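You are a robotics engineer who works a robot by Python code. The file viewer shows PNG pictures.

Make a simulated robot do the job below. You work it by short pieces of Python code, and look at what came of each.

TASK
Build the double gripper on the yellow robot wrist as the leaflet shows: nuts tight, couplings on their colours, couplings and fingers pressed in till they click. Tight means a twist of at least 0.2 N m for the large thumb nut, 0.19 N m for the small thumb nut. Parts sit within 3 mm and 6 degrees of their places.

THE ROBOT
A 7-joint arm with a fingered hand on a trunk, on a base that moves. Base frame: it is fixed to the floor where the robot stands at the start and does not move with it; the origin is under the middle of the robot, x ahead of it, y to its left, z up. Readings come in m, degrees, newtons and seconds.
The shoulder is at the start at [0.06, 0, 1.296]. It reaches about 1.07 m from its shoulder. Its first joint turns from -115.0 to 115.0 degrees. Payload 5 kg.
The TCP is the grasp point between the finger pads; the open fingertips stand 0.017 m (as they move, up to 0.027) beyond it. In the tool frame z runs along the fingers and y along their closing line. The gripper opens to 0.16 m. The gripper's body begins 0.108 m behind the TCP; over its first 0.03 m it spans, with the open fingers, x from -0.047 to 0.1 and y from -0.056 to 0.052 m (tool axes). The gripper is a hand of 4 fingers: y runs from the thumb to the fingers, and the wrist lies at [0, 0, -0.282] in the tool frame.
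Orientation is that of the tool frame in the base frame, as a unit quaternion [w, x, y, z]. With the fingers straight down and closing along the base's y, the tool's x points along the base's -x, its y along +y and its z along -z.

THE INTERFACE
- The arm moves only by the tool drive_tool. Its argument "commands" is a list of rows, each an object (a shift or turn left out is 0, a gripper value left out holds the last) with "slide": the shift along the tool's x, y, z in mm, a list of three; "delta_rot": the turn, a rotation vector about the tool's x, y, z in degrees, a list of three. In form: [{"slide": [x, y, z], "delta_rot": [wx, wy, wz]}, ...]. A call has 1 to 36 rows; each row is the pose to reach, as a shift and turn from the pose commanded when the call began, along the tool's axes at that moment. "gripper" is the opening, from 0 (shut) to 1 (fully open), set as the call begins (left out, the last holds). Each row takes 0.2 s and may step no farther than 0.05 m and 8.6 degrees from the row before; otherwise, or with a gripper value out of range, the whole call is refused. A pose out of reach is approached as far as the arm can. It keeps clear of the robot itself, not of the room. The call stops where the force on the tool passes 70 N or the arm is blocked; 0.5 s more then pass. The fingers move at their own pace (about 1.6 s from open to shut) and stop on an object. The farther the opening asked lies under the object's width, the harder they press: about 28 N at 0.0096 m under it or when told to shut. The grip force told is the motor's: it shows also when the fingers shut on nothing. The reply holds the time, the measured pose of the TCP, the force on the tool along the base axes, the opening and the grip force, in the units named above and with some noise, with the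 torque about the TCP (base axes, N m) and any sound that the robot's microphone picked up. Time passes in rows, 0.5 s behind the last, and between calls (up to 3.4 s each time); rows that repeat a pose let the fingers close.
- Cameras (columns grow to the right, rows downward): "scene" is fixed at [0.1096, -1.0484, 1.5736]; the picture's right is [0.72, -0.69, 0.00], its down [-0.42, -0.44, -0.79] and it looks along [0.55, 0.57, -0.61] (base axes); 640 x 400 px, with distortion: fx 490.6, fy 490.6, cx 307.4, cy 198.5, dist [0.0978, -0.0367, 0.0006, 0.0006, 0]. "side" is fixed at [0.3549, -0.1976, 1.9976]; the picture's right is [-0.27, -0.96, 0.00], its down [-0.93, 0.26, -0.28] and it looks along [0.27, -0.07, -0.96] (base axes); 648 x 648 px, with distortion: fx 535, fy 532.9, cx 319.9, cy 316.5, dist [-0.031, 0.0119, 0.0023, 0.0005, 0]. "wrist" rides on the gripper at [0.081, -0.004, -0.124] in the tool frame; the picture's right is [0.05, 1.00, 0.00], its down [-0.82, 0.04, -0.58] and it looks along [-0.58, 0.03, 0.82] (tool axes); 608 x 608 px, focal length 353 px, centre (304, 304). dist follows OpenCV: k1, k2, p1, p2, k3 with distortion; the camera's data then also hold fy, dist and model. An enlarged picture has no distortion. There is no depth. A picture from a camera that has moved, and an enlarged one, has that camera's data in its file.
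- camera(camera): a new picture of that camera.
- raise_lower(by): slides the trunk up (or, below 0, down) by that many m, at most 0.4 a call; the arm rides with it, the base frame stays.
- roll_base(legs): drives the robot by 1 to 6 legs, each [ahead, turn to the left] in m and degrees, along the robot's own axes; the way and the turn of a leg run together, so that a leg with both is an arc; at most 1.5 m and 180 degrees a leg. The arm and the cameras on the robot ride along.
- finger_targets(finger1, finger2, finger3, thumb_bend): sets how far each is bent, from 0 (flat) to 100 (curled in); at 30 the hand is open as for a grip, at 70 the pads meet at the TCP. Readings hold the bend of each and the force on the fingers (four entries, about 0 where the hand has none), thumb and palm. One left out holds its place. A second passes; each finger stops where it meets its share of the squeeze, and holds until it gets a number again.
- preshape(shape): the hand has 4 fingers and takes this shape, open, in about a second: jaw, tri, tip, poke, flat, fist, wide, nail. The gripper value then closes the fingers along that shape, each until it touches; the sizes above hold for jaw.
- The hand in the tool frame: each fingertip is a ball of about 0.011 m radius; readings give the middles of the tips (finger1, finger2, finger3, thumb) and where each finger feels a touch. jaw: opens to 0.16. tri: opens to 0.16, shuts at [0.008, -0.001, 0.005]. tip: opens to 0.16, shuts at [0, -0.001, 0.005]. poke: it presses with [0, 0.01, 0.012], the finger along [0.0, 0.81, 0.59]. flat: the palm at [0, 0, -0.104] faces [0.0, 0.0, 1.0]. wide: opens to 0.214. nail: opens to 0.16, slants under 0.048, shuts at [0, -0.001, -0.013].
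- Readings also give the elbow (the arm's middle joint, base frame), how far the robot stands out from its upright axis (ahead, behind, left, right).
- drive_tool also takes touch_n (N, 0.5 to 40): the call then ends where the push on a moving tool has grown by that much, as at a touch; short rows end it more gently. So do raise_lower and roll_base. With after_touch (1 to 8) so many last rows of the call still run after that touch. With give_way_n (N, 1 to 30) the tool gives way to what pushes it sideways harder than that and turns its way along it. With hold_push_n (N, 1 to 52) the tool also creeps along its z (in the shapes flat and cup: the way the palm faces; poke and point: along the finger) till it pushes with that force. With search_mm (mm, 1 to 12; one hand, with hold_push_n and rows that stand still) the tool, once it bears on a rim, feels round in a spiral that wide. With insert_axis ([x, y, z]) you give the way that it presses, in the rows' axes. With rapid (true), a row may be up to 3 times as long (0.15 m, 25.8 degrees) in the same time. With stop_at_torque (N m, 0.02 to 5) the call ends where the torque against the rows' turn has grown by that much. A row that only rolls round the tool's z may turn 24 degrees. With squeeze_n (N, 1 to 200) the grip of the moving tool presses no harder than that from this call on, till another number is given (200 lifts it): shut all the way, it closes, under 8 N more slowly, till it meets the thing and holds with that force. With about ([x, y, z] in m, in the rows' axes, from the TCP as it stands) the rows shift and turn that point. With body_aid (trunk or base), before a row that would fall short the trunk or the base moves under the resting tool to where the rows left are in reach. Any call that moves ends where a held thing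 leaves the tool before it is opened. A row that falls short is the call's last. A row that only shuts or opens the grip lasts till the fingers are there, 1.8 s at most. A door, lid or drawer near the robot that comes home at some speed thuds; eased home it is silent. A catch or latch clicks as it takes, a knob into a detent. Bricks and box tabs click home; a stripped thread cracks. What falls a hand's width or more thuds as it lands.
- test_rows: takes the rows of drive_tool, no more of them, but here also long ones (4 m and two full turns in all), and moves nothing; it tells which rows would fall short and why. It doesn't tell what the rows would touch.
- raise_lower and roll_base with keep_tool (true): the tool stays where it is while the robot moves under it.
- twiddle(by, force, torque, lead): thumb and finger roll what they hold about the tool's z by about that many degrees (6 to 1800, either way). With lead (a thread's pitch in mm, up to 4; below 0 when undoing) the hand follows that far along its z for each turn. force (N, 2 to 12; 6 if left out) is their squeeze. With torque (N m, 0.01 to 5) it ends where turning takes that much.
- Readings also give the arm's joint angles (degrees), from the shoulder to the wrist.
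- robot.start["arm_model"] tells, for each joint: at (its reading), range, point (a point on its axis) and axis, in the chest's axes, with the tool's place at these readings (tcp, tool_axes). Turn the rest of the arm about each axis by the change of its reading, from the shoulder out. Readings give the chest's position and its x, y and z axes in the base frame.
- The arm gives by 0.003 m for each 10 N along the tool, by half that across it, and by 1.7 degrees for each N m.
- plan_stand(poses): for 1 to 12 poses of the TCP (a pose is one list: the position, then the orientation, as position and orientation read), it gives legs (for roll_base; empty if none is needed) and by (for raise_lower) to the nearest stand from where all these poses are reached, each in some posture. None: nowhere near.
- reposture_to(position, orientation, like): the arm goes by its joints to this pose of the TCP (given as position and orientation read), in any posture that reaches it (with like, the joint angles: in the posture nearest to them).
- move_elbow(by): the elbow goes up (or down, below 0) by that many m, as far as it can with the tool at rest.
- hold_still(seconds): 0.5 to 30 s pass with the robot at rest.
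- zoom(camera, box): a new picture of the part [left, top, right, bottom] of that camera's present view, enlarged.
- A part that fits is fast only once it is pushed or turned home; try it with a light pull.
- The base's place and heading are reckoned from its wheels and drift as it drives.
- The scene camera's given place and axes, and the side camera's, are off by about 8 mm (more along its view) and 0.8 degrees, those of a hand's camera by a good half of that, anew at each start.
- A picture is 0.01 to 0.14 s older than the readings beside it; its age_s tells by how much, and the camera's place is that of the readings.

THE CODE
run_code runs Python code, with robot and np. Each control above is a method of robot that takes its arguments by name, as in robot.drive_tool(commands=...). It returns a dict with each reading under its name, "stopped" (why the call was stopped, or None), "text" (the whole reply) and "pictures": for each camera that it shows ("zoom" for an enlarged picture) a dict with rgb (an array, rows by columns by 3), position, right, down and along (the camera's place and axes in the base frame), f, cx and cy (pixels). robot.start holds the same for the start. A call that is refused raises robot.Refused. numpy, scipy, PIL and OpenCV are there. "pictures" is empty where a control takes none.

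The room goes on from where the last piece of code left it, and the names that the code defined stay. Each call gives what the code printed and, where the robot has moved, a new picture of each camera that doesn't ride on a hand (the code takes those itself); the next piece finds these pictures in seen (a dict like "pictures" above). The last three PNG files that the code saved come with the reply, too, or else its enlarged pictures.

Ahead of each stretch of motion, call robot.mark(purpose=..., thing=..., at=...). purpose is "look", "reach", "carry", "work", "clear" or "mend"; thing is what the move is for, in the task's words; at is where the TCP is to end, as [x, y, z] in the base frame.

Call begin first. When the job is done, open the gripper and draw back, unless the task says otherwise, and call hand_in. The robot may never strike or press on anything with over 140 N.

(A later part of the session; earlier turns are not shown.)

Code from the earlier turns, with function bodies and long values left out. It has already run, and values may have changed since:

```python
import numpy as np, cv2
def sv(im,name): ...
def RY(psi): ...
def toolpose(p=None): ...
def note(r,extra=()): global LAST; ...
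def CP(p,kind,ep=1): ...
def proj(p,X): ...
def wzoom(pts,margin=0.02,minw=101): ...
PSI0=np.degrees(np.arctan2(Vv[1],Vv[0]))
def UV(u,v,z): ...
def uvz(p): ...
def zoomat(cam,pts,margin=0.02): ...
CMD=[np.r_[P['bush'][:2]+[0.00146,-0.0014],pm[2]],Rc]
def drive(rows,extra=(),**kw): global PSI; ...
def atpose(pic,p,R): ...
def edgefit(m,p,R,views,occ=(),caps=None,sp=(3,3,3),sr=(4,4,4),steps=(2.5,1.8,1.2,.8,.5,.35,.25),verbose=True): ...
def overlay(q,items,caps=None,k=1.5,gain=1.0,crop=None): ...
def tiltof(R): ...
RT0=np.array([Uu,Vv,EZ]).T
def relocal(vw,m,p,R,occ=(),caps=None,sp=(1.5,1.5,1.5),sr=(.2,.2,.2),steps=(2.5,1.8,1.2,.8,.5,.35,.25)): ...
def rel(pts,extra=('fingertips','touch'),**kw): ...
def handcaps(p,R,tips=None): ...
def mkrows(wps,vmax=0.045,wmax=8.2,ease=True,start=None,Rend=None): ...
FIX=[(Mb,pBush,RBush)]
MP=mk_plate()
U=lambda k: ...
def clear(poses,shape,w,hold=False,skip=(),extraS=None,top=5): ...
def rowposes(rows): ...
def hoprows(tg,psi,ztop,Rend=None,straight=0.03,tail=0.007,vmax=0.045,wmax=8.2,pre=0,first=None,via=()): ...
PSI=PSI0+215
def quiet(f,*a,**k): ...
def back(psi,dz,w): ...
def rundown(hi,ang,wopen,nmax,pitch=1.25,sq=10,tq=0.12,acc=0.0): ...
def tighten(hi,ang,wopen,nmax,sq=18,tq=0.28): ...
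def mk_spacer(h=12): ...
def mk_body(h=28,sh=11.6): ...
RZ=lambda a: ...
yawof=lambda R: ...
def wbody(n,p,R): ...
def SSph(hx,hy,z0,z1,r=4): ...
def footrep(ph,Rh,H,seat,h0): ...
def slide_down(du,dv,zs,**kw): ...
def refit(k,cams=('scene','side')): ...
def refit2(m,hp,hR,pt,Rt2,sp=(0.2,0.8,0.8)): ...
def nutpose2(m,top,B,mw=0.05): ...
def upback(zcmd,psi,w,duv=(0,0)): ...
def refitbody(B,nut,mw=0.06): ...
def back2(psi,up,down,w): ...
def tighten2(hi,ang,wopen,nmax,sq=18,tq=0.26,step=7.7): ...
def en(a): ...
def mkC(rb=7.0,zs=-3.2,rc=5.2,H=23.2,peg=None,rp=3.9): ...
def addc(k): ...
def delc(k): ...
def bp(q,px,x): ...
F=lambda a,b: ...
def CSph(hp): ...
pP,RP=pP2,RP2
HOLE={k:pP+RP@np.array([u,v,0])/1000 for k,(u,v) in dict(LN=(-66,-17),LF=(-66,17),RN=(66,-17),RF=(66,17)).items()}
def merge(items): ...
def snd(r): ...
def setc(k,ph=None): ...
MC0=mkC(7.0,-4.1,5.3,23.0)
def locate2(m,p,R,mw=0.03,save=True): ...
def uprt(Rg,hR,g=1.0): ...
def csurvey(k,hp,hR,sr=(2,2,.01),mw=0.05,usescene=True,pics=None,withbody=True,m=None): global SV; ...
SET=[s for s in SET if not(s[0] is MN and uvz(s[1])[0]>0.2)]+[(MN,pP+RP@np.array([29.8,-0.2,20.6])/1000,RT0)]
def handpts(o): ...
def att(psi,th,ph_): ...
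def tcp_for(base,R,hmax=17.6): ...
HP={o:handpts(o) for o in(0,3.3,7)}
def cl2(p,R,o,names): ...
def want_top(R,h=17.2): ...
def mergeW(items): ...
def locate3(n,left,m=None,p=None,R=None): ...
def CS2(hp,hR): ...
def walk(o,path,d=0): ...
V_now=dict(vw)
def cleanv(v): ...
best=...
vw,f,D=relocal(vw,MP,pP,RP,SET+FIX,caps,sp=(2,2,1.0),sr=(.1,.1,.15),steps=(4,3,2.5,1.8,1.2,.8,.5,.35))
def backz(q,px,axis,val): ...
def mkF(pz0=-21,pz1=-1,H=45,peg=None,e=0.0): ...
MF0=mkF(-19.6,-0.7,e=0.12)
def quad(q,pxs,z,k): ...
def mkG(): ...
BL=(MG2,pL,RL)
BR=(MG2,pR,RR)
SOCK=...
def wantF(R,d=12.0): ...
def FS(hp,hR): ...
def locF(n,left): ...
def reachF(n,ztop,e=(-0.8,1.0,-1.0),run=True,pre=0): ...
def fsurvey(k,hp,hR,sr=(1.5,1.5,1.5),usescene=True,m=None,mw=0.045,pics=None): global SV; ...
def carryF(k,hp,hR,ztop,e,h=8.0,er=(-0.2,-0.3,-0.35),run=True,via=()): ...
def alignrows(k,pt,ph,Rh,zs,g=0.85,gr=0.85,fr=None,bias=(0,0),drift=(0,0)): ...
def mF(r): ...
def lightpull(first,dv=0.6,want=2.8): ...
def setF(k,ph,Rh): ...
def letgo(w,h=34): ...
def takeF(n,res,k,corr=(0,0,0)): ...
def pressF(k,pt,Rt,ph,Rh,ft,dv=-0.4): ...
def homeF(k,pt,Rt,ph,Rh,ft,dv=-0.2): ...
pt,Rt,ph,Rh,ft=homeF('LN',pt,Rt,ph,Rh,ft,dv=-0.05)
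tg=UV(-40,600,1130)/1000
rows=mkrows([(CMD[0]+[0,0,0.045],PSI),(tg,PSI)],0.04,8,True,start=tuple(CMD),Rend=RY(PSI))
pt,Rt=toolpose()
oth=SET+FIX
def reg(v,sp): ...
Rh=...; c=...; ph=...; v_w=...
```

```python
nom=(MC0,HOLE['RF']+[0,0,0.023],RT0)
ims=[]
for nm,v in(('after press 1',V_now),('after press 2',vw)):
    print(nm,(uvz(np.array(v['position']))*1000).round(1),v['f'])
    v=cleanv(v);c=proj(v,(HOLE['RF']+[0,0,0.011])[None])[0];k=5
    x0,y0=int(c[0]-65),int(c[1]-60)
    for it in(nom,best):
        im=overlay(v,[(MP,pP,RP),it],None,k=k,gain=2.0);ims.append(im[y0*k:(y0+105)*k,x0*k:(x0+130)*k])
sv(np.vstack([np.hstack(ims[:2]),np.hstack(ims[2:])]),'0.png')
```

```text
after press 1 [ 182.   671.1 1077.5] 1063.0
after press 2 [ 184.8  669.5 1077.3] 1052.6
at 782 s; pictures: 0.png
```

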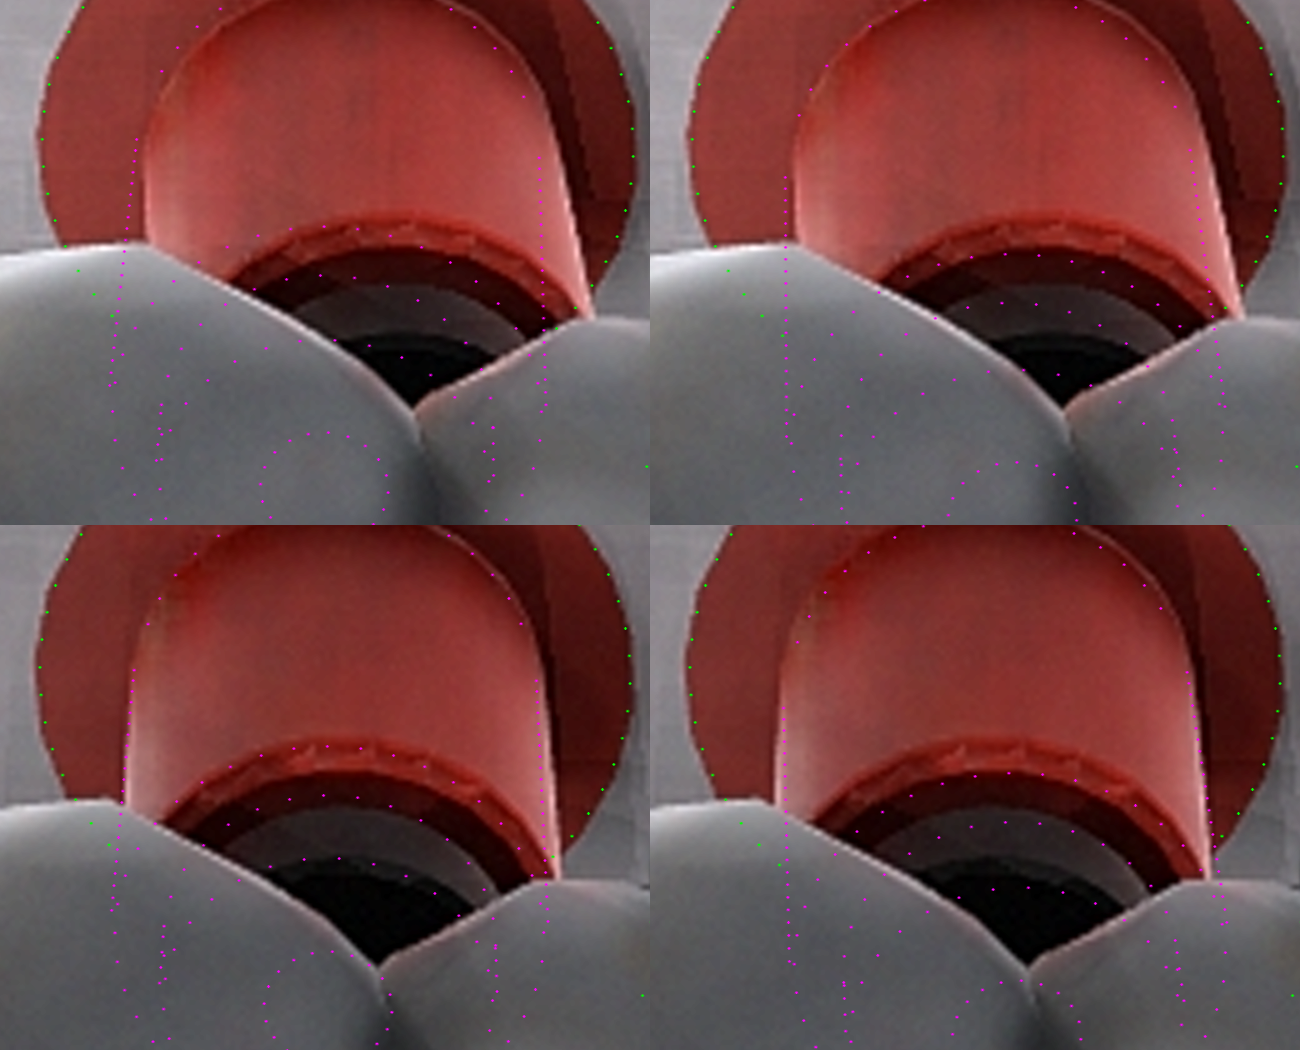

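```python
for o in HP: print(o,{k:(len(X),X.min(0).round(1),X.max(0).round(1)) for k,X in HP[o].items()})
namesR=['plate','bR','bRsN','bRsF','nR','nutR','CRN','CRNt','spR','dowel+1','FRF','FRN']
import itertools
def score(psi,th,ln,h,o=3.3):
    R=att(PSI0+psi,th,ln);p=HOLE['RF']+[0,0,h/1000]-R@np.array([-0.0003,-0.001,0.0046])
    c=cl2(p,R,o,namesR);k=min(c,key=c.get);return c[k],k,p,R
for h in(19.0,20.5):
  for rng,lns in(((50,60,65,70,75,80,90,100),(-25,-16,-8,0)),((250,260,270,280,290,300),(0,8,16,25))):
    res_=[]
    for psi,th,ln in itertools.product(rng,(-6,0,5,10,16),lns):
        s,k,p,R=score(psi,th,ln,h);res_.append((round(s,1),k,psi,th,ln))
    print(h,sorted(res_,reverse=True)[:7])
```

```text
0 {'f': (4200, array([-12.5,   4. , -58.3]), array([12.5, 61.3, 15.1])), 'fn': (30, array([-7. , 10.5, 13. ]), array([ 7., 21., 18.])), 't': (4200, array([-17., -70., -67.]), array([17. , -5.3, 14.6])), 'tn': (30, array([ -8., -28.,  13.]), array([  8. , -19.9,  17.6]))}
3.3 {'f': (4200, array([-12.5,   7.3, -58.3]), array([12.5, 63.9, 16. ])), 'fn': (30, array([-7. , 13.8, 13.9]), array([ 7. , 24.3, 18.9])), 't': (4200, array([-17. , -72.6, -67. ]), array([17. , -8.6, 15.5])), 'tn': (30, array([ -8. , -31.3,  13.9]), array([  8. , -23.2,  18.5]))}
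7 {'f': (4200, array([-12.5,  11. , -58.3]), array([12.5, 66.9, 16. ])), 'fn': (30, array([-7. , 17.5, 13.9]), array([ 7. , 28. , 18.9])), 't': (4200, array([-17. , -75.6, -67. ]), array([ 17. , -12.3,  15.5])), 'tn': (30, array([ -8. , -35. ,  13.9]), array([  8. , -26.9,  18.5]))}
19.0 [(0.6, 't:bR', 70, 16, -25), (0.4, 'fn:CRN', 75, 16, -25), (0.1, 'fn:CRN', 75, 16, -16), (0.1, 'fn:CRN', 70, 16, -16), (-0.1, 't:bR', 65, 0, -16), (-0.2, 'fn:CRN', 80, 16, -8), (-0.2, 'fn:CRN', 80, 16, -16)]
19.0 [(-0.8, 't:CRNt', 300, -6, 25), (-2.0, 't:CRNt', 290, -6, 16), (-2.2, 't:CRNt', 290, 0, 8), (-2.5, 'tn:CRN', 290, -6, 8), (-2.5, 't:CRNt', 290, 0, 16), (-2.5, 't:CRN', 250, 5, 0), (-2.6, 't:CRNt', 290, -6, 25)]
20.5 [(1.1, 'fn:CRN', 80, 16, -25), (0.9, 'fn:CRNt', 75, 16, -25), (0.8, 'fn:CRN', 75, 16, -16), (0.7, 'fn:CRN', 80, 16, -16), (0.6, 't:bR', 70, 16, -25), (0.6, 'fn:CRN', 75, 16, -8), (0.3, 't:bR', 70, 16, -16)]
20.5 [(-0.5, 't:CRNt', 300, -6, 25), (-1.4, 'tn:CRN', 290, -6, 16), (-1.9, 't:CRNt', 290, 0, 8), (-2.0, 't:CRNt', 290, -6, 25), (-2.2, 't:CRNt', 290, 0, 16), (-2.3, 't:bR', 300, -6, 16), (-2.4, 'tn:CRN', 250, 5, 0)]
at 782 s; pictures: none, as the robot has not moved
```

```python
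def full(psi,th,ln,h,x=0.0):
    R=att(PSI0+psi,th,ln);p=HOLE['RF']+[0,0,h/1000]-R@np.array([(-0.3+x)/1000,-0.001,0.0046])
    c=cl2(p,R,3.3,['plate','bR','bRsF','nutR','CRN','CRNt','FRF']);return c,p,R
for h in(19.5,21,22.5,24):
    res_=[]
    for psi,th,ln,x in itertools.product((62,66,70,74,78,84,90),(2,6,11,16,22),(-28,-20,-12,-5),(0,1.2)):
        c,p,R=full(psi,th,ln,h,x);k=min(c,key=c.get);res_.append((round(c[k],1),k,psi,th,ln,x))
    res_.sort(reverse=True);print(h,res_[:5]);print('   th<=6',[r_ for r_ in res_ if r_[3]<=6][:3]);print('   th 11',[r_ for r_ in res_ if r_[3]==11][:3])
```

```text
19.5 [(1.6, 'fn:CRN', 84, 22, -20, 1.2), (1.6, 'fn:CRN', 84, 22, -20, 0), (1.6, 'fn:CRN', 84, 22, -28, 0), (1.5, 'fn:CRN', 84, 22, -12, 1.2), (1.5, 'fn:CRN', 84, 22, -28, 1.2)]
   th<=6 [(0.6, 'fn:CRN', 66, 6, -20, 1.2), (0.5, 'f:CRNt', 70, 6, -5, 1.2), (0.4, 't:bR', 66, 2, -12, 1.2)]
   th 11 [(0.6, 'f:nutR', 66, 11, -28, 1.2), (0.4, 'fn:CRN', 70, 11, -5, 1.2), (0.1, 'fn:CRN', 74, 11, -28, 0)]
21 [(2.1, 'tn:plate', 78, 22, -28, 0), (2.0, 'tn:plate', 78, 22, -28, 1.2), (1.9, 'fn:CRNt', 90, 22, -5, 1.2), (1.9, 'f:CRNt', 90, 22, -12, 1.2), (1.8, 'fn:CRNt', 84, 22, -12, 1.2)]
   th<=6 [(0.6, 'fn:CRN', 70, 6, -5, 1.2), (0.6, 'fn:CRN', 66, 6, -20, 1.2), (0.5, 'fn:CRN', 66, 2, -20, 1.2)]
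   th 11 [(1.0, 'fn:CRN', 70, 11, -28, 1.2), (0.8, 'tn:bR', 66, 11, -28, 1.2), (0.8, 'fn:CRN', 74, 11, -28, 1.2)]
22.5 [(2.7, 'tn:plate', 78, 22, -28, 0), (2.7, 'fn:CRNt', 78, 22, -20, 1.2), (2.6, 'tn:plate', 78, 22, -28, 1.2), (2.6, 'fn:CRNt', 84, 22, -28, 0), (2.6, 'fn:CRNt', 78, 22, -20, 0)]
   th<=6 [(0.7, 'fn:CRN', 70, 6, -28, 0), (0.7, 'f:CRNt', 70, 2, -5, 1.2), (0.6, 'fn:CRN', 70, 6, -5, 1.2)]
   th 11 [(1.4, 'tn:bR', 70, 11, -28, 1.2), (1.2, 'fn:CRNt', 74, 11, -28, 1.2), (1.2, 'fn:CRN', 70, 11, -20, 1.2)]
24 [(3.6, 'tn:plate', 78, 22, -28, 1.2), (3.6, 'fn:CRNt', 78, 22, -20, 1.2), (3.4, 't:bR', 78, 22, -20, 0), (3.3, 'fn:CRNt', 84, 22, -28, 1.2), (3.2, 'fn:CRNt', 84, 22, -20, 1.2)]
   th<=6 [(1.4, 'fn:CRNt', 70, 6, -28, 1.2), (1.1, 'fn:CRN', 70, 6, -20, 0), (1.0, 'fn:CRNt', 70, 6, -28, 0)]
   th 11 [(1.7, 'fn:CRNt', 70, 11, -20, 1.2), (1.6, 'f:CRNt', 78, 11, -20, 0), (1.6, 'f:CRNt', 78, 11, -28, 0)]
at 782 s; pictures: none, as the robot has not moved
```

```python
SET[:]=[s for s in SET if s is not best]+[nom]
def poseRF(psi,th,ln,h,x=0.6,y=0.0):
    R=att(PSI0+psi,th,ln);return HOLE['RF']+[0,0,h/1000]-R@np.array([(-0.3+x)/1000,(-1.0+y)/1000,0.0046]),R
allN=['plate','bR','bRsF','bRsN','nR','nutR','CRN','CRNt','CRF','CRFt','FRF','FRN','spR']
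for psi,th,ln in((430,6,-8),(430,10,-14),(432,11,-20),(434,14,-16)):
    out=[]
    for h in(39,33,28,24,21):
        p,R=poseRF(psi,th,ln,h);c=cl2(p,R,3.3,allN);out.append((h,[(k,round(v,1)) for k,v in sorted(c.items(),key=lambda x:x[1])[:4]]))
    print(psi,th,ln);[print('   ',o) for o in out]
    print('    links',clear([poseRF(psi,th,ln,h) for h in range(21,130,4)],'tip',0.016,False,skip=('CRN','CRNt','CRF','CRFt','plate'),top=4),clear([poseRF(psi,th,ln,h) for h in range(21,130,4)],'tip',0.012,True,skip=('CRN','CRNt','CRF','CRFt','plate','bR','nutR'),top=3))
p,R=poseRF(430,10,-14,41)
rows=hoprows(p,PSI0+430,1.09,Rend=R,straight=0.06);print(len(rows),clear(rowposes(rows),'tip',0.016,False,top=5));print(robot.test_rows(commands=rows)['text'][:400])
```

```text
430 6 -8
    (39, [('t:bR', 4.1), ('tn:bR', 4.6), ('t:bRsF', 6.6), ('t:CRFt', 8.8)])
    (33, [('t:bR', 0.6), ('tn:bR', 4.6), ('fn:CRNt', 4.7), ('t:CRFt', 5.1)])
    (28, [('t:bR', 0.6), ('fn:CRNt', 1.9), ('fn:CRN', 2.8), ('t:CRF', 3.2)])
    (24, [('fn:CRN', 0.1), ('t:bR', 0.6), ('t:CRF', 1.7), ('fn:CRNt', 1.9)])
    (21, [('fn:CRN', 0.1), ('f:CRNt', 0.5), ('t:bR', 0.6), ('t:CRF', 0.7)])
    links [('bR', (0.7, 'th1', 0)), ('nutR', (2.8, 'f20', 0)), ('spR', (6.2, 'th0', 0)), ('bRsF', (6.8, 'th1', 3))] [('spR', (6.3, 'th0', 0)), ('bRsF', (6.8, 'th1', 3)), ('FRF', (9.0, 'th1', 14))]
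430 10 -14
    (39, [('tn:bR', 3.5), ('t:bR', 3.9), ('t:bRsF', 6.9), ('t:CRFt', 7.7)])
    (33, [('t:bR', 0.9), ('tn:bR', 3.5), ('t:CRFt', 4.4), ('t:CRF', 5.0)])
    (28, [('t:bR', 0.9), ('t:CRF', 2.4), ('fn:CRNt', 2.5), ('t:CRFt', 2.9)])
    (24, [('t:bR', 0.9), ('t:CRF', 1.1), ('fn:CRN', 1.3), ('fn:CRNt', 1.5)])
    (21, [('fn:CRN', -0.3), ('t:CRF', 0.5), ('t:bR', 0.9), ('fn:CRNt', 1.5)])
    links [('bR', (2.1, 'th1', 0)), ('nutR', (2.6, 'f20', 0)), ('spR', (5.2, 'th0', 0)), ('bRsF', (8.1, 'th1', 1))] [('spR', (5.4, 'th0', 0)), ('bRsF', (8.1, 'th1', 3)), ('FRF', (10.4, 'th1', 15))]
432 11 -20
    (39, [('tn:bR', 3.1), ('t:bR', 4.6), ('t:CRFt', 7.4), ('t:bRsF', 8.6)])
    (33, [('t:bR', 2.6), ('tn:bR', 3.1), ('t:CRFt', 4.1), ('t:CRF', 4.7)])
    (28, [('t:CRF', 2.1), ('t:bR', 2.6), ('t:CRFt', 2.7), ('tn:bR', 3.1)])
    (24, [('t:CRF', 0.9), ('fn:CRNt', 1.1), ('fn:CRN', 2.2), ('t:CRFt', 2.2)])
    (21, [('fn:CRN', 0.2), ('t:CRF', 0.4), ('fn:CRNt', 1.1), ('f:CRF', 2.0)])
    links [('nutR', (2.7, 'f20', 0)), ('bR', (3.6, 'th0', 6)), ('spR', (5.2, 'th0', 0)), ('bRsF', (9.1, 'th0', 9))] [('spR', (5.4, 'th0', 0)), ('bRsF', (9.8, 'th0', 6)), ('FRF', (11.2, 'th0', 20))]
434 14 -16
    (39, [('tn:bR', 4.5), ('t:bR', 4.6), ('t:CRFt', 6.7), ('t:CRF', 8.8)])
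    (33, [('t:bR', 2.9), ('t:CRFt', 3.6), ('t:CRF', 4.0), ('tn:bR', 4.5)])
    (28, [('t:CRF', 1.6), ('t:CRFt', 2.5), ('t:bR', 2.9), ('fn:CRNt', 3.8)])
    (24, [('t:CRF', 0.7), ('fn:CRNt', 1.0), ('t:CRFt', 2.1), ('fn:CRN', 2.7)])
    (21, [('t:CRF', 0.3), ('fn:CRN', 0.9), ('fn:CRNt', 1.0), ('f:CRN', 1.9)])
    links [('bR', (4.0, 'th0', 0)), ('nutR', (4.1, 'f20', 0)), ('spR', (5.7, 'th0', 0)), ('bRsF', (9.6, 'th0', 5))] [('spR', (5.8, 'th0', 0)), ('bRsF', (10.3, 'th0', 6)), ('FRF', (11.7, 'th0', 8))]
28 [('bR', (3.1, 'th0', 84)), ('CRFt', (5.8, 'th0', 84)), ('CRF', (7.7, 'th0', 84)), ('bRsF', (8.3, 'th0', 77)), ('FRF', (10.0, 'th0', 73))]
every row is in reach
fingertips at the last pose, as now bent (base frame): [[0.503, -0.34, 0.995], [0.539, -0.335, 0.963], [0.533, -0.29, 0.981], [0.691, -0.434, 0.934]]
at 782 s; pictures: scene, side
```

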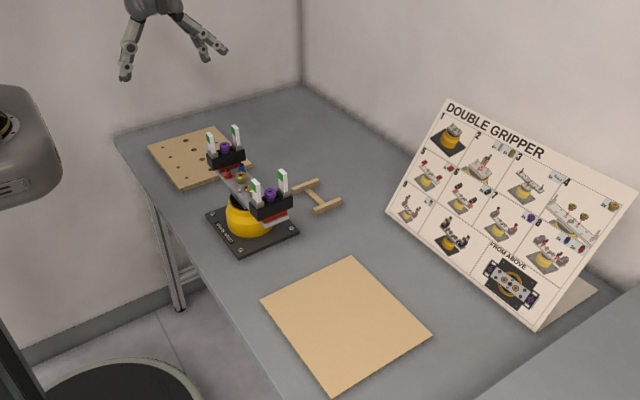

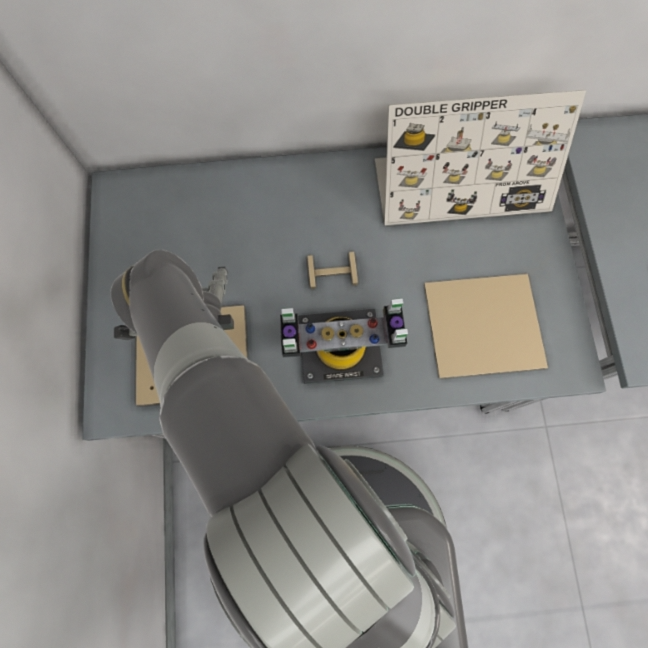

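```python
A_=(434,14,-16);pF,RF_=poseRF(*A_,20.5,y=0.0)
p,R=poseRF(*A_,47);p=p+UV(-2.5,0,0)/1000-UV(-0.8,0,-1.5)/1000
rows=hoprows(p,PSI0+434,1.09,Rend=R,straight=0.06);c=clear(rowposes(rows),'tip',0.016,False,top=5);print(len(rows),c);t=robot.test_rows(commands=rows)['text'];print(t[:60])
def rfsurvey(sr=(.01,.01,.01),spz=0.05):
    global SV
    z=wzoom([HOLE['RF']+[0,0,0.012]],0.055);Rt=toolpose(z)[1];pt=np.array(LAST['position'])+[0,0,0.0008];vw=atpose(z,pt,Rt);caps=handcaps(pt,Rt)
    near=[s for s in SET if np.linalg.norm(s[1][:2]-HOLE['RF'][:2])<0.075 and s is not nom]
    vw,f,D=relocal(vw,merge([(MP,pP,RP)]+near),pP,RP,SET+FIX+[(MP,pP,RP)],caps,sp=(2,2,1.2),sr=(.1,.1,.15),steps=(4,3,2.5,1.8,1.2,.8,.5,.35));pt=f(pt);Rt=D@Rt;caps=handcaps(pt,Rt)
    print('   tool-cmd',(uvz(pt-CMD[0])*1000).round(2),'-reading',(uvz(pt-LAST['position'])*1000).round(2),'| tool - grip pose',(uvz(pt-pF)*1000).round(2))
    c=cl2(pt,Rt,3.3,allN);print('  ',[(k,round(v,1)) for k,v in sorted(c.items(),key=lambda x:x[1])[:5]])
    sv(overlay(vw,[(MP,pP,RP)]+SET+FIX,caps,k=2,gain=1.3),'0.png');SV=dict(vw=vw,caps=caps);return pt,Rt
if c[0][1][0]>5 and t.startswith('every'):
    robot.mark(purpose='reach',thing='red coupling',at=[float(x) for x in pF])
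    r=drive(rows,('fingertips',),gripper=0.016/0.16,squeeze_n=10);print(snd(r))
    pt,Rt=rfsurvey()
```

```text
29 [('bR', (6.2, 'th0', 87)), ('CRFt', (10.2, 'th0', 87)), ('bRsF', (11.3, 'th0', 81)), ('CRF', (12.8, 'th0', 87)), ('FRF', (12.8, 'th0', 73))]
every row is in reach
fingertips at the last pose, as now be
t 788.3 stop None pos [0.6168, -0.3826, 0.9607] F [0.0, -0.8, 0.1] T [-0.02, -0.03, 0.01] w 0.0163 gf 0.1 ff [0.0, 0.1, 0.0, 0.0, 0.0, 0.0]
   | fingertips: [[0.0301, 0.1249, -0.0147], [0.0007, 0.018, 0.0073], [-0.0303, 0.1219, -0.013], [-0.0005, -0.0208, 0.0038]]
   | joints allow a turn about the tool's z of: [360.0, -20.0]
   rows 29 uvz [261.76 677.12 961.55] meas-cmd uvz [-1.08  3.21 -1.62] rot [ 0.59  0.33 -0.22] psi-PSI0 429.96 j [8.5, 45.9, 10.3, 102.8, -39.9, 60.9, -161.2]
[]
   fit d [-0.26  0.31 -0.58] [0.1  0.15 0.08] sd [0.05 0.05 0.1 ] [0.03 0.04 0.03] n [566] inl 0.44
   tool-cmd [-0.11  2.46 -0.96] -reading [ 0.15 -0.3   1.51] | tool - grip pose [-1.8   2.46 27.04]
   [('tn:bR', 6.2), ('t:bR', 7.3), ('t:bRsF', 11.4), ('tn:bRsF', 13.4), ('t:FRF', 13.7)]
at 788 s; pictures: scene, side, 0.png
```

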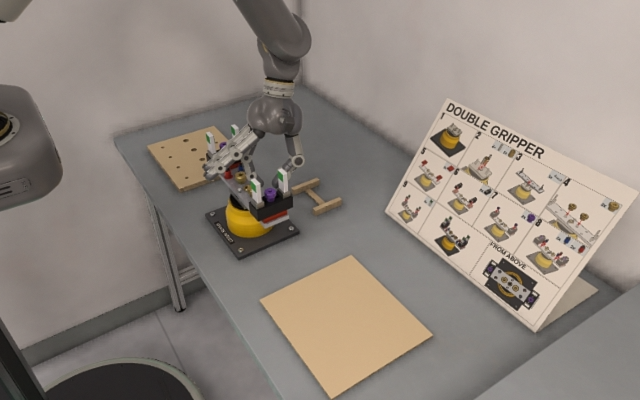

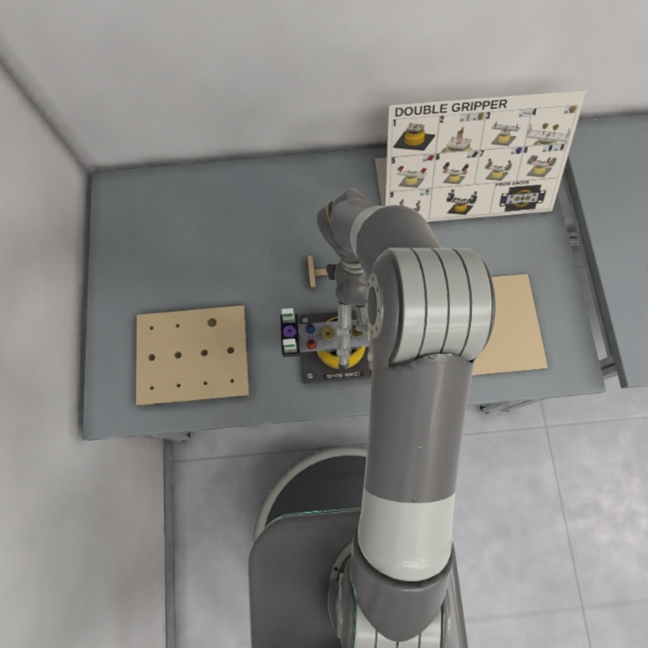

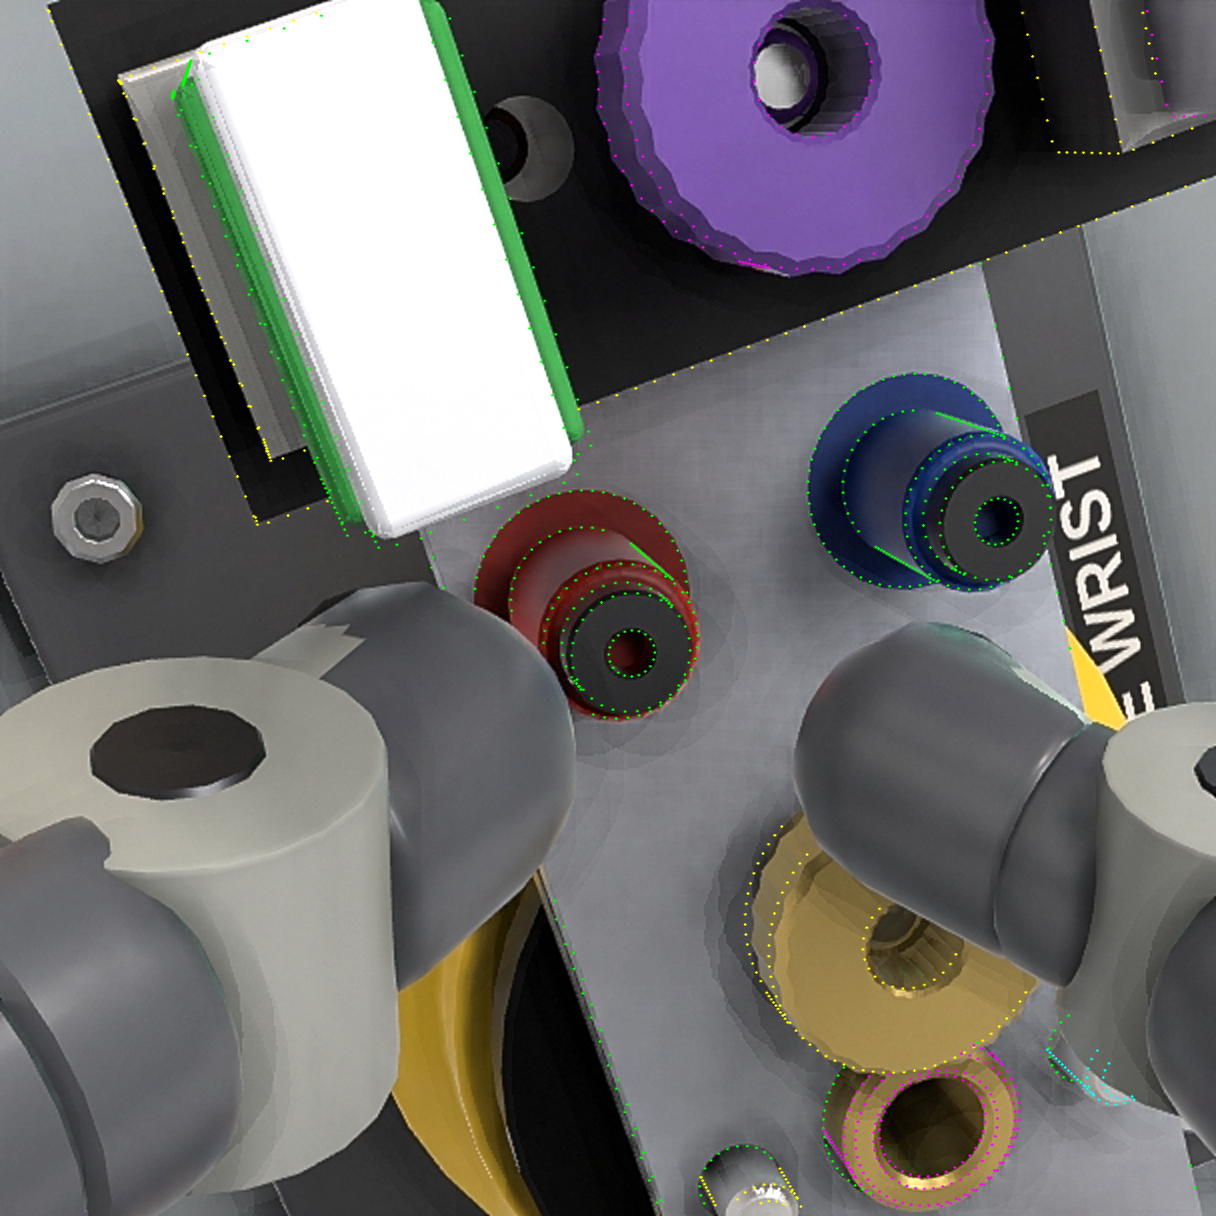

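```python
d=uvz(pF-pt)*1000+[0.15,0.55,0]
r=rel([(d[0]*.5,d[1]*.55,-3.5),(d[0]*.85,d[1]*.95,-8),(d[0]*.85,d[1]*.95,-11.5)],touch_n=2.5);print(snd(r))
pt,Rt=rfsurvey()
```

```text
t 789.4 stop None pos [0.6138, -0.3848, 0.9497] F [0.1, -0.2, 0.8] T [-0.01, 0.0, -0.01] w 0.0163 gf 0.2 ff [0.0, 0.1, 0.0, 0.1, 0.0, 0.1]
   | fingertips: [[0.0301, 0.1249, -0.0147], [0.0007, 0.018, 0.0073], [-0.0303, 0.1219, -0.013], [-0.0005, -0.0208, 0.0038]]
   | joints allow a turn about the tool's z of: [360.0, -20.0]
   rows 3 uvz [264.72 675.26 951.22] meas-cmd uvz [ 0.22  3.17 -0.44] rot [ 0.64  0.32 -0.16] psi-PSI0 430.03 j [7.9, 47.0, 9.1, 102.9, -39.1, 59.2, -161.0]
   cmd moved [  1.66  -1.81 -11.5 ] reading uvz [265.3 674.1 949.7]
[]
   fit d [-0.2  -0.06 -0.21] [0.   0.17 0.04] sd [0.04 0.04 0.08] [0.03 0.03 0.03] n [700] inl 0.48
   tool-cmd [ 0.9   2.04 -0.77] -reading [0.1  0.01 1.2 ] | tool - grip pose [ 0.86  0.23 15.73]
   [('t:bR', 2.6), ('tn:bR', 3.6), ('t:CRFt', 5.5), ('t:CRF', 6.8), ('t:bRsF', 8.0)]
at 789 s; pictures: scene, side, 0.png
```

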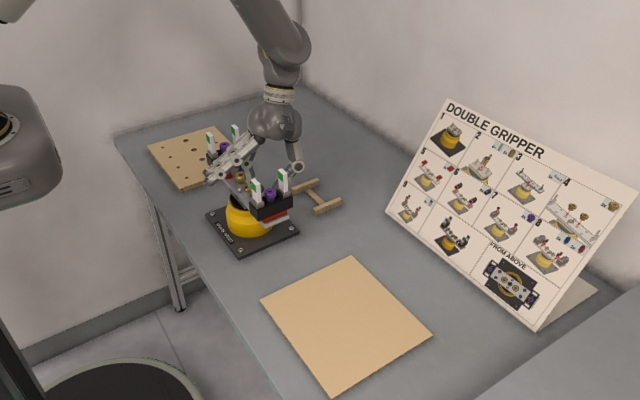

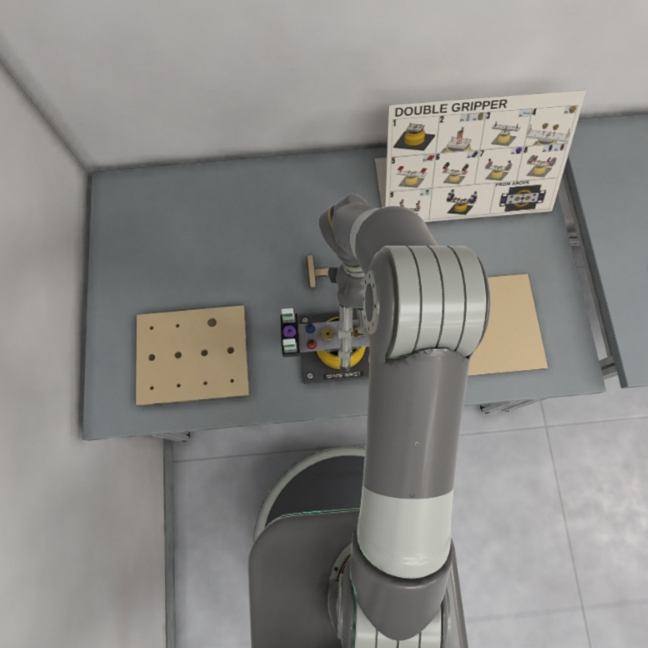

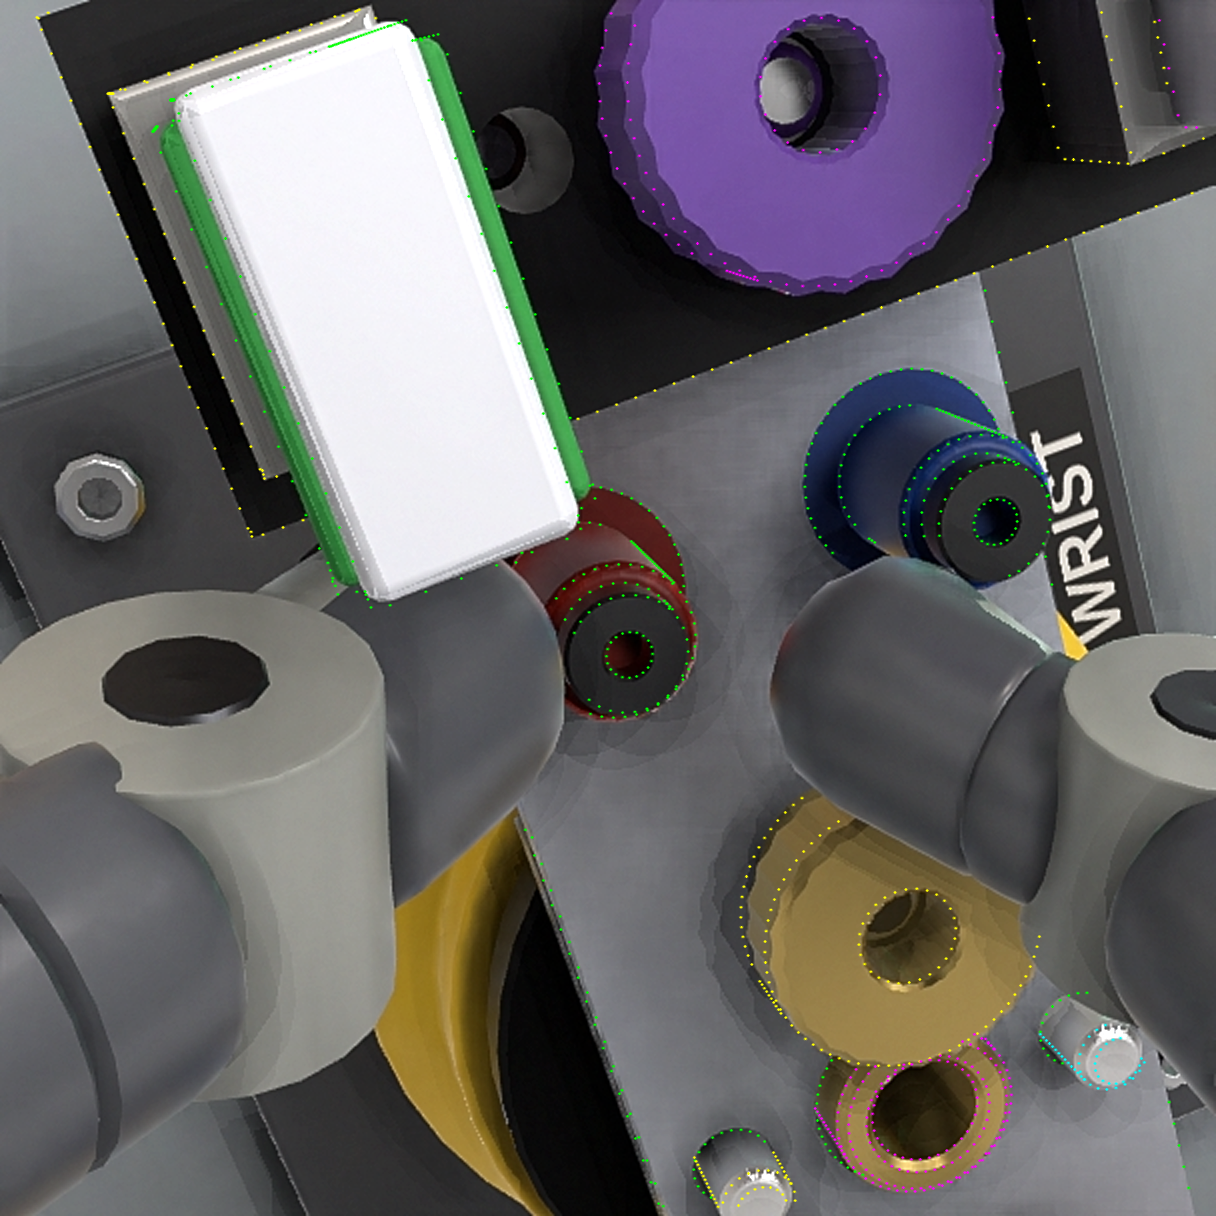

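```python
r=rel([(-0.4,0.2,-3),(-0.6,0.25,-6.5),(-0.6,0.25,-9.5)],touch_n=2.0);print(snd(r))
pt,Rt=rfsurvey()
```

```text
t 790.5 stop None pos [0.6147, -0.3815, 0.9403] F [0.5, 0.8, -0.8] T [-0.02, 0.03, 0.0] w 0.0163 gf 0.0 ff [0.0, 0.1, 0.0, 0.0, 0.1, 0.0]
   | fingertips: [[0.0301, 0.1249, -0.0147], [0.0007, 0.018, 0.0073], [-0.0303, 0.1219, -0.013], [-0.0005, -0.0208, 0.0038]]
   | joints allow a turn about the tool's z of: [360.0, -20.0]
   rows 3 uvz [264.25 674.17 940.44] meas-cmd uvz [ 0.35  1.83 -1.73] rot [ 0.54  0.19 -0.27] psi-PSI0 429.88 j [7.7, 48.3, 9.0, 102.5, -39.2, 58.3, -160.2]
   cmd moved [-0.6   0.25 -9.5 ] reading uvz [261.9 674.4 940.3]
[]
   fit d [-2.15 -0.05  0.54] [-0.06  0.16 -0.02] sd [0.04 0.04 0.09] [0.03 0.03 0.03] n [652] inl 0.48
   tool-cmd [ 0.05  2.09 -1.41] -reading [2.06 0.03 0.46] | tool - grip pose [-0.59  0.53  5.59]
   [('t:CRF', 1.5), ('fn:CRNt', 2.5), ('t:CRFt', 2.6), ('t:bR', 3.4), ('f:CRFt', 3.9)]
at 791 s; pictures: scene, side, 0.png
```

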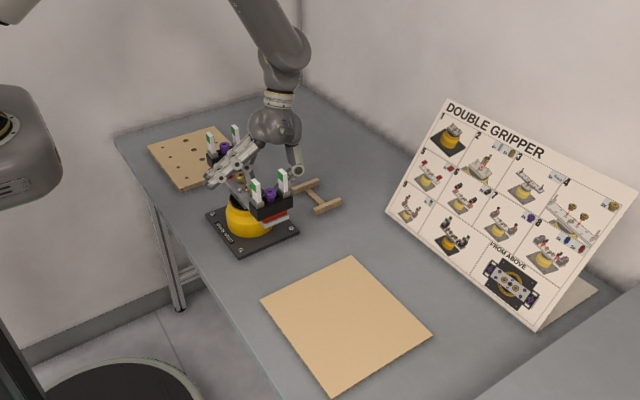

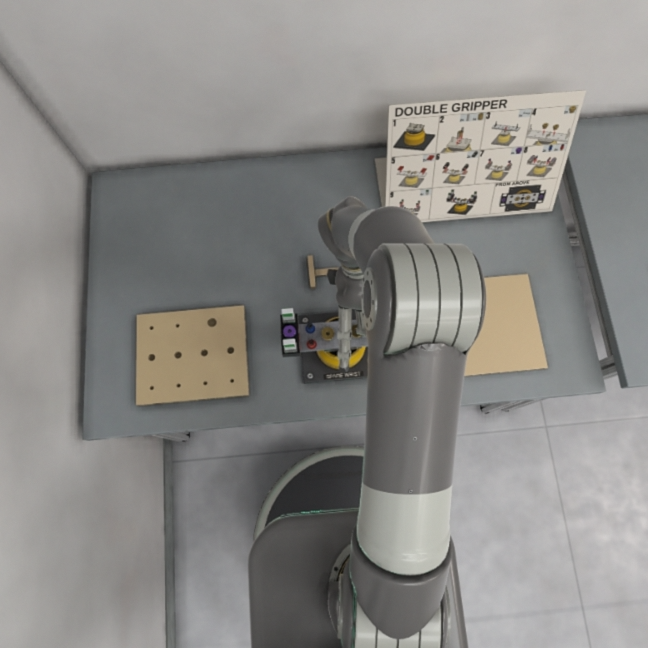

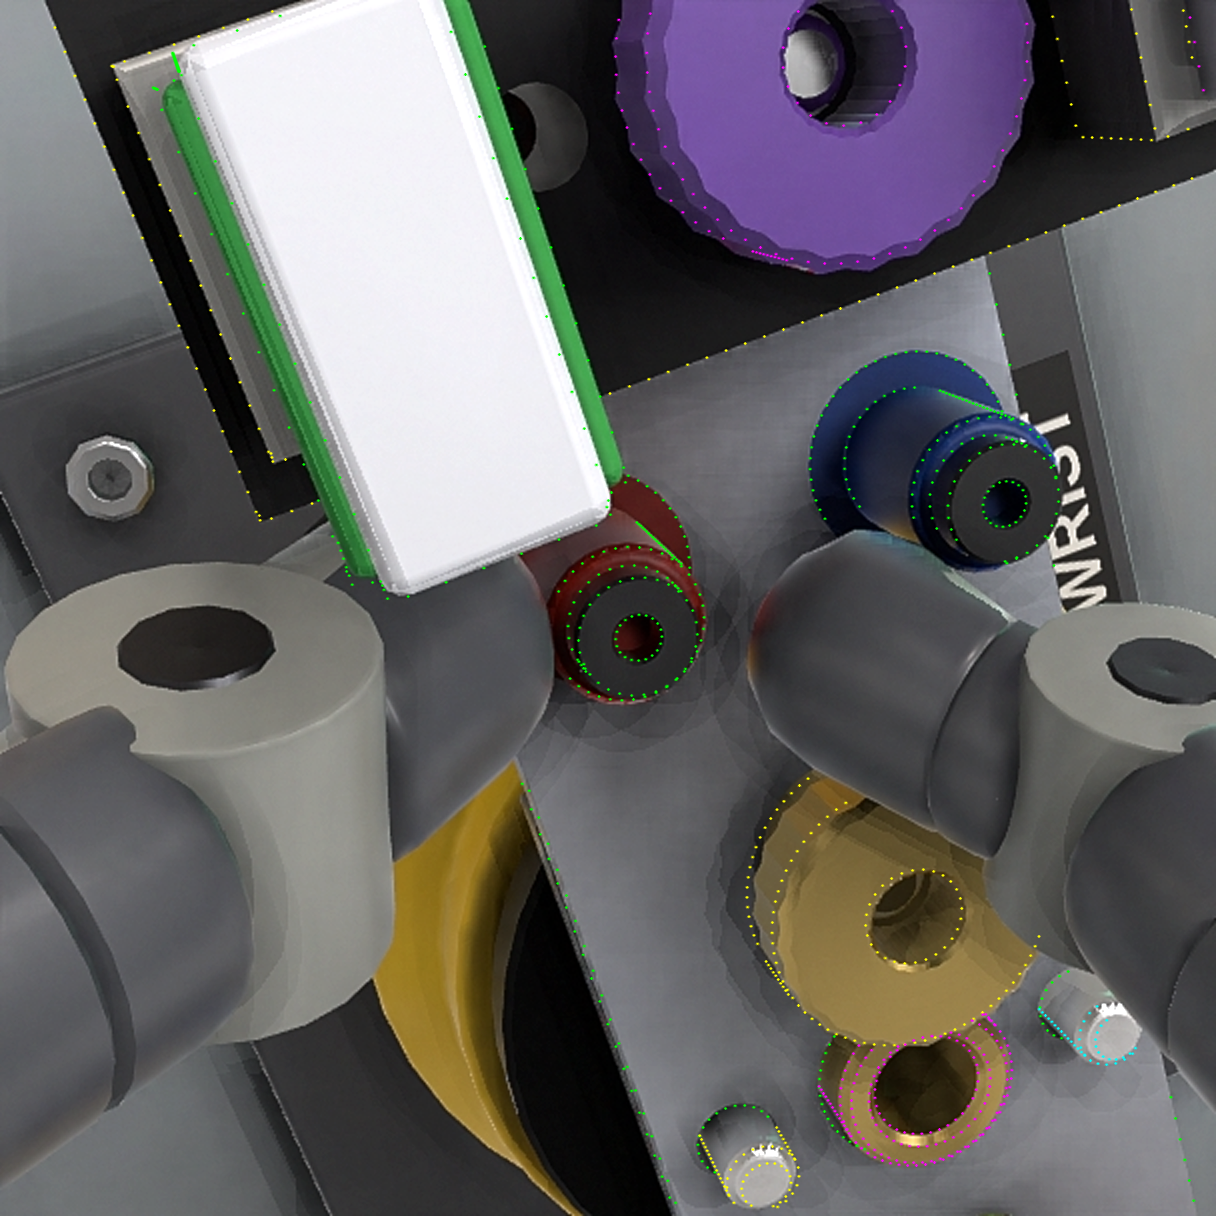

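```python
r=rel([(0.2,0.1,-2.8),(0.3,0.1,-5.4)],touch_n=2.0);print(snd(r))
pt,Rt=rfsurvey()
d=uvz(pt-pF)*1000
if not r['stopped'] and abs(d[0])<1.5 and -0.4<d[1]<1.6 and abs(d[2])<1.3:
    robot.mark(purpose='work',thing='red coupling',at=[float(x) for x in CMD[0]+[0,0,0.002]])
    r=rel([(0,0,0)]*4,gripper=0,squeeze_n=10);print(snd(r),mF(r))
    pt,Rt=rfsurvey();V_grip=SV['vw']
```

```text
t 791.3 stop None pos [0.6157, -0.3809, 0.9343] F [1.0, -0.2, -0.1] T [0.0, 0.0, 0.0] w 0.0163 gf 0.0 ff [0.0, 0.1, 0.1, 0.1, 0.0, 0.0]
   | fingertips: [[0.0301, 0.1249, -0.0147], [0.0007, 0.018, 0.0073], [-0.0303, 0.1219, -0.013], [-0.0005, -0.0208, 0.0038]]
   | joints allow a turn about the tool's z of: [360.0, -20.0]
   rows 2 uvz [263.47 674.95 936.08] meas-cmd uvz [-0.73  2.51 -0.69] rot [ 0.58  0.25 -0.25] psi-PSI0 429.92 j [7.5, 48.9, 8.9, 102.2, -39.2, 57.8, -159.8]
   cmd moved [ 0.3  0.1 -5.4] reading uvz [261.1 675.3 934.3]
[]
   fit d [-2.23  0.29 -0.29] [0.01 0.17 0.01] sd [0.04 0.04 0.08] [0.03 0.04 0.03] n [674] inl 0.45
   tool-cmd [-0.93  2.52 -1.2 ] -reading [ 2.16 -0.3   1.27] | tool - grip pose [-1.27  1.06  0.4 ]
   [('fn:CRN', 0.9), ('t:CRF', 1.0), ('f:CRF', 1.6), ('fn:CRNt', 2.3), ('f:CRFt', 2.5)]
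t 792.9 stop None pos [0.6156, -0.381, 0.9343] F [0.8, 0.0, -1.1] T [0.05, 0.02, 0.01] w 0.0094 gf 10.1 ff [0.0, 7.9, 0.0, 0.0, 7.9, 0.0]
   | mean force: [0.13, 0.11, 0.28]
   | fingertips: [[0.0305, 0.1037, 0.0007], [-0.0002, 0.0143, 0.0061], [-0.0299, 0.1042, 0.0007], [0.0006, -0.0176, 0.004]]
   | touch: [-, [-0.0002, 0.0064, 0.0078], -, [-0.0003, -0.0083, 0.006]]
   | joints allow a turn about the tool's z of: [360.0, -20.0]
   rows 4 uvz [263.45 674.77 936.2 ] meas-cmd uvz [-0.75  2.32 -0.57] rot [ 0.58  0.27 -0.26] psi-PSI0 429.92 j [7.6, 48.9, 8.9, 102.2, -39.2, 57.8, -159.8]
   cmd moved [0. 0. 0.] reading uvz [261.2 675.2 934.3]
[] [0.13 0.11 0.28]
   fit d [-2.19  0.25 -0.41] [-0.04  0.17 -0.  ] sd [0.05 0.05 0.1 ] [0.03 0.04 0.03] n [548] inl 0.43
   tool-cmd [-0.85  2.46 -1.06] -reading [ 2.11 -0.28  1.41] | tool - grip pose [-1.19  1.    0.54]
   [('fn:CRN', 0.9), ('t:CRF', 1.0), ('f:CRF', 1.6), ('fn:CRNt', 2.3), ('f:CRFt', 2.6)]
at 793 s; pictures: scene, side, 0.png
```

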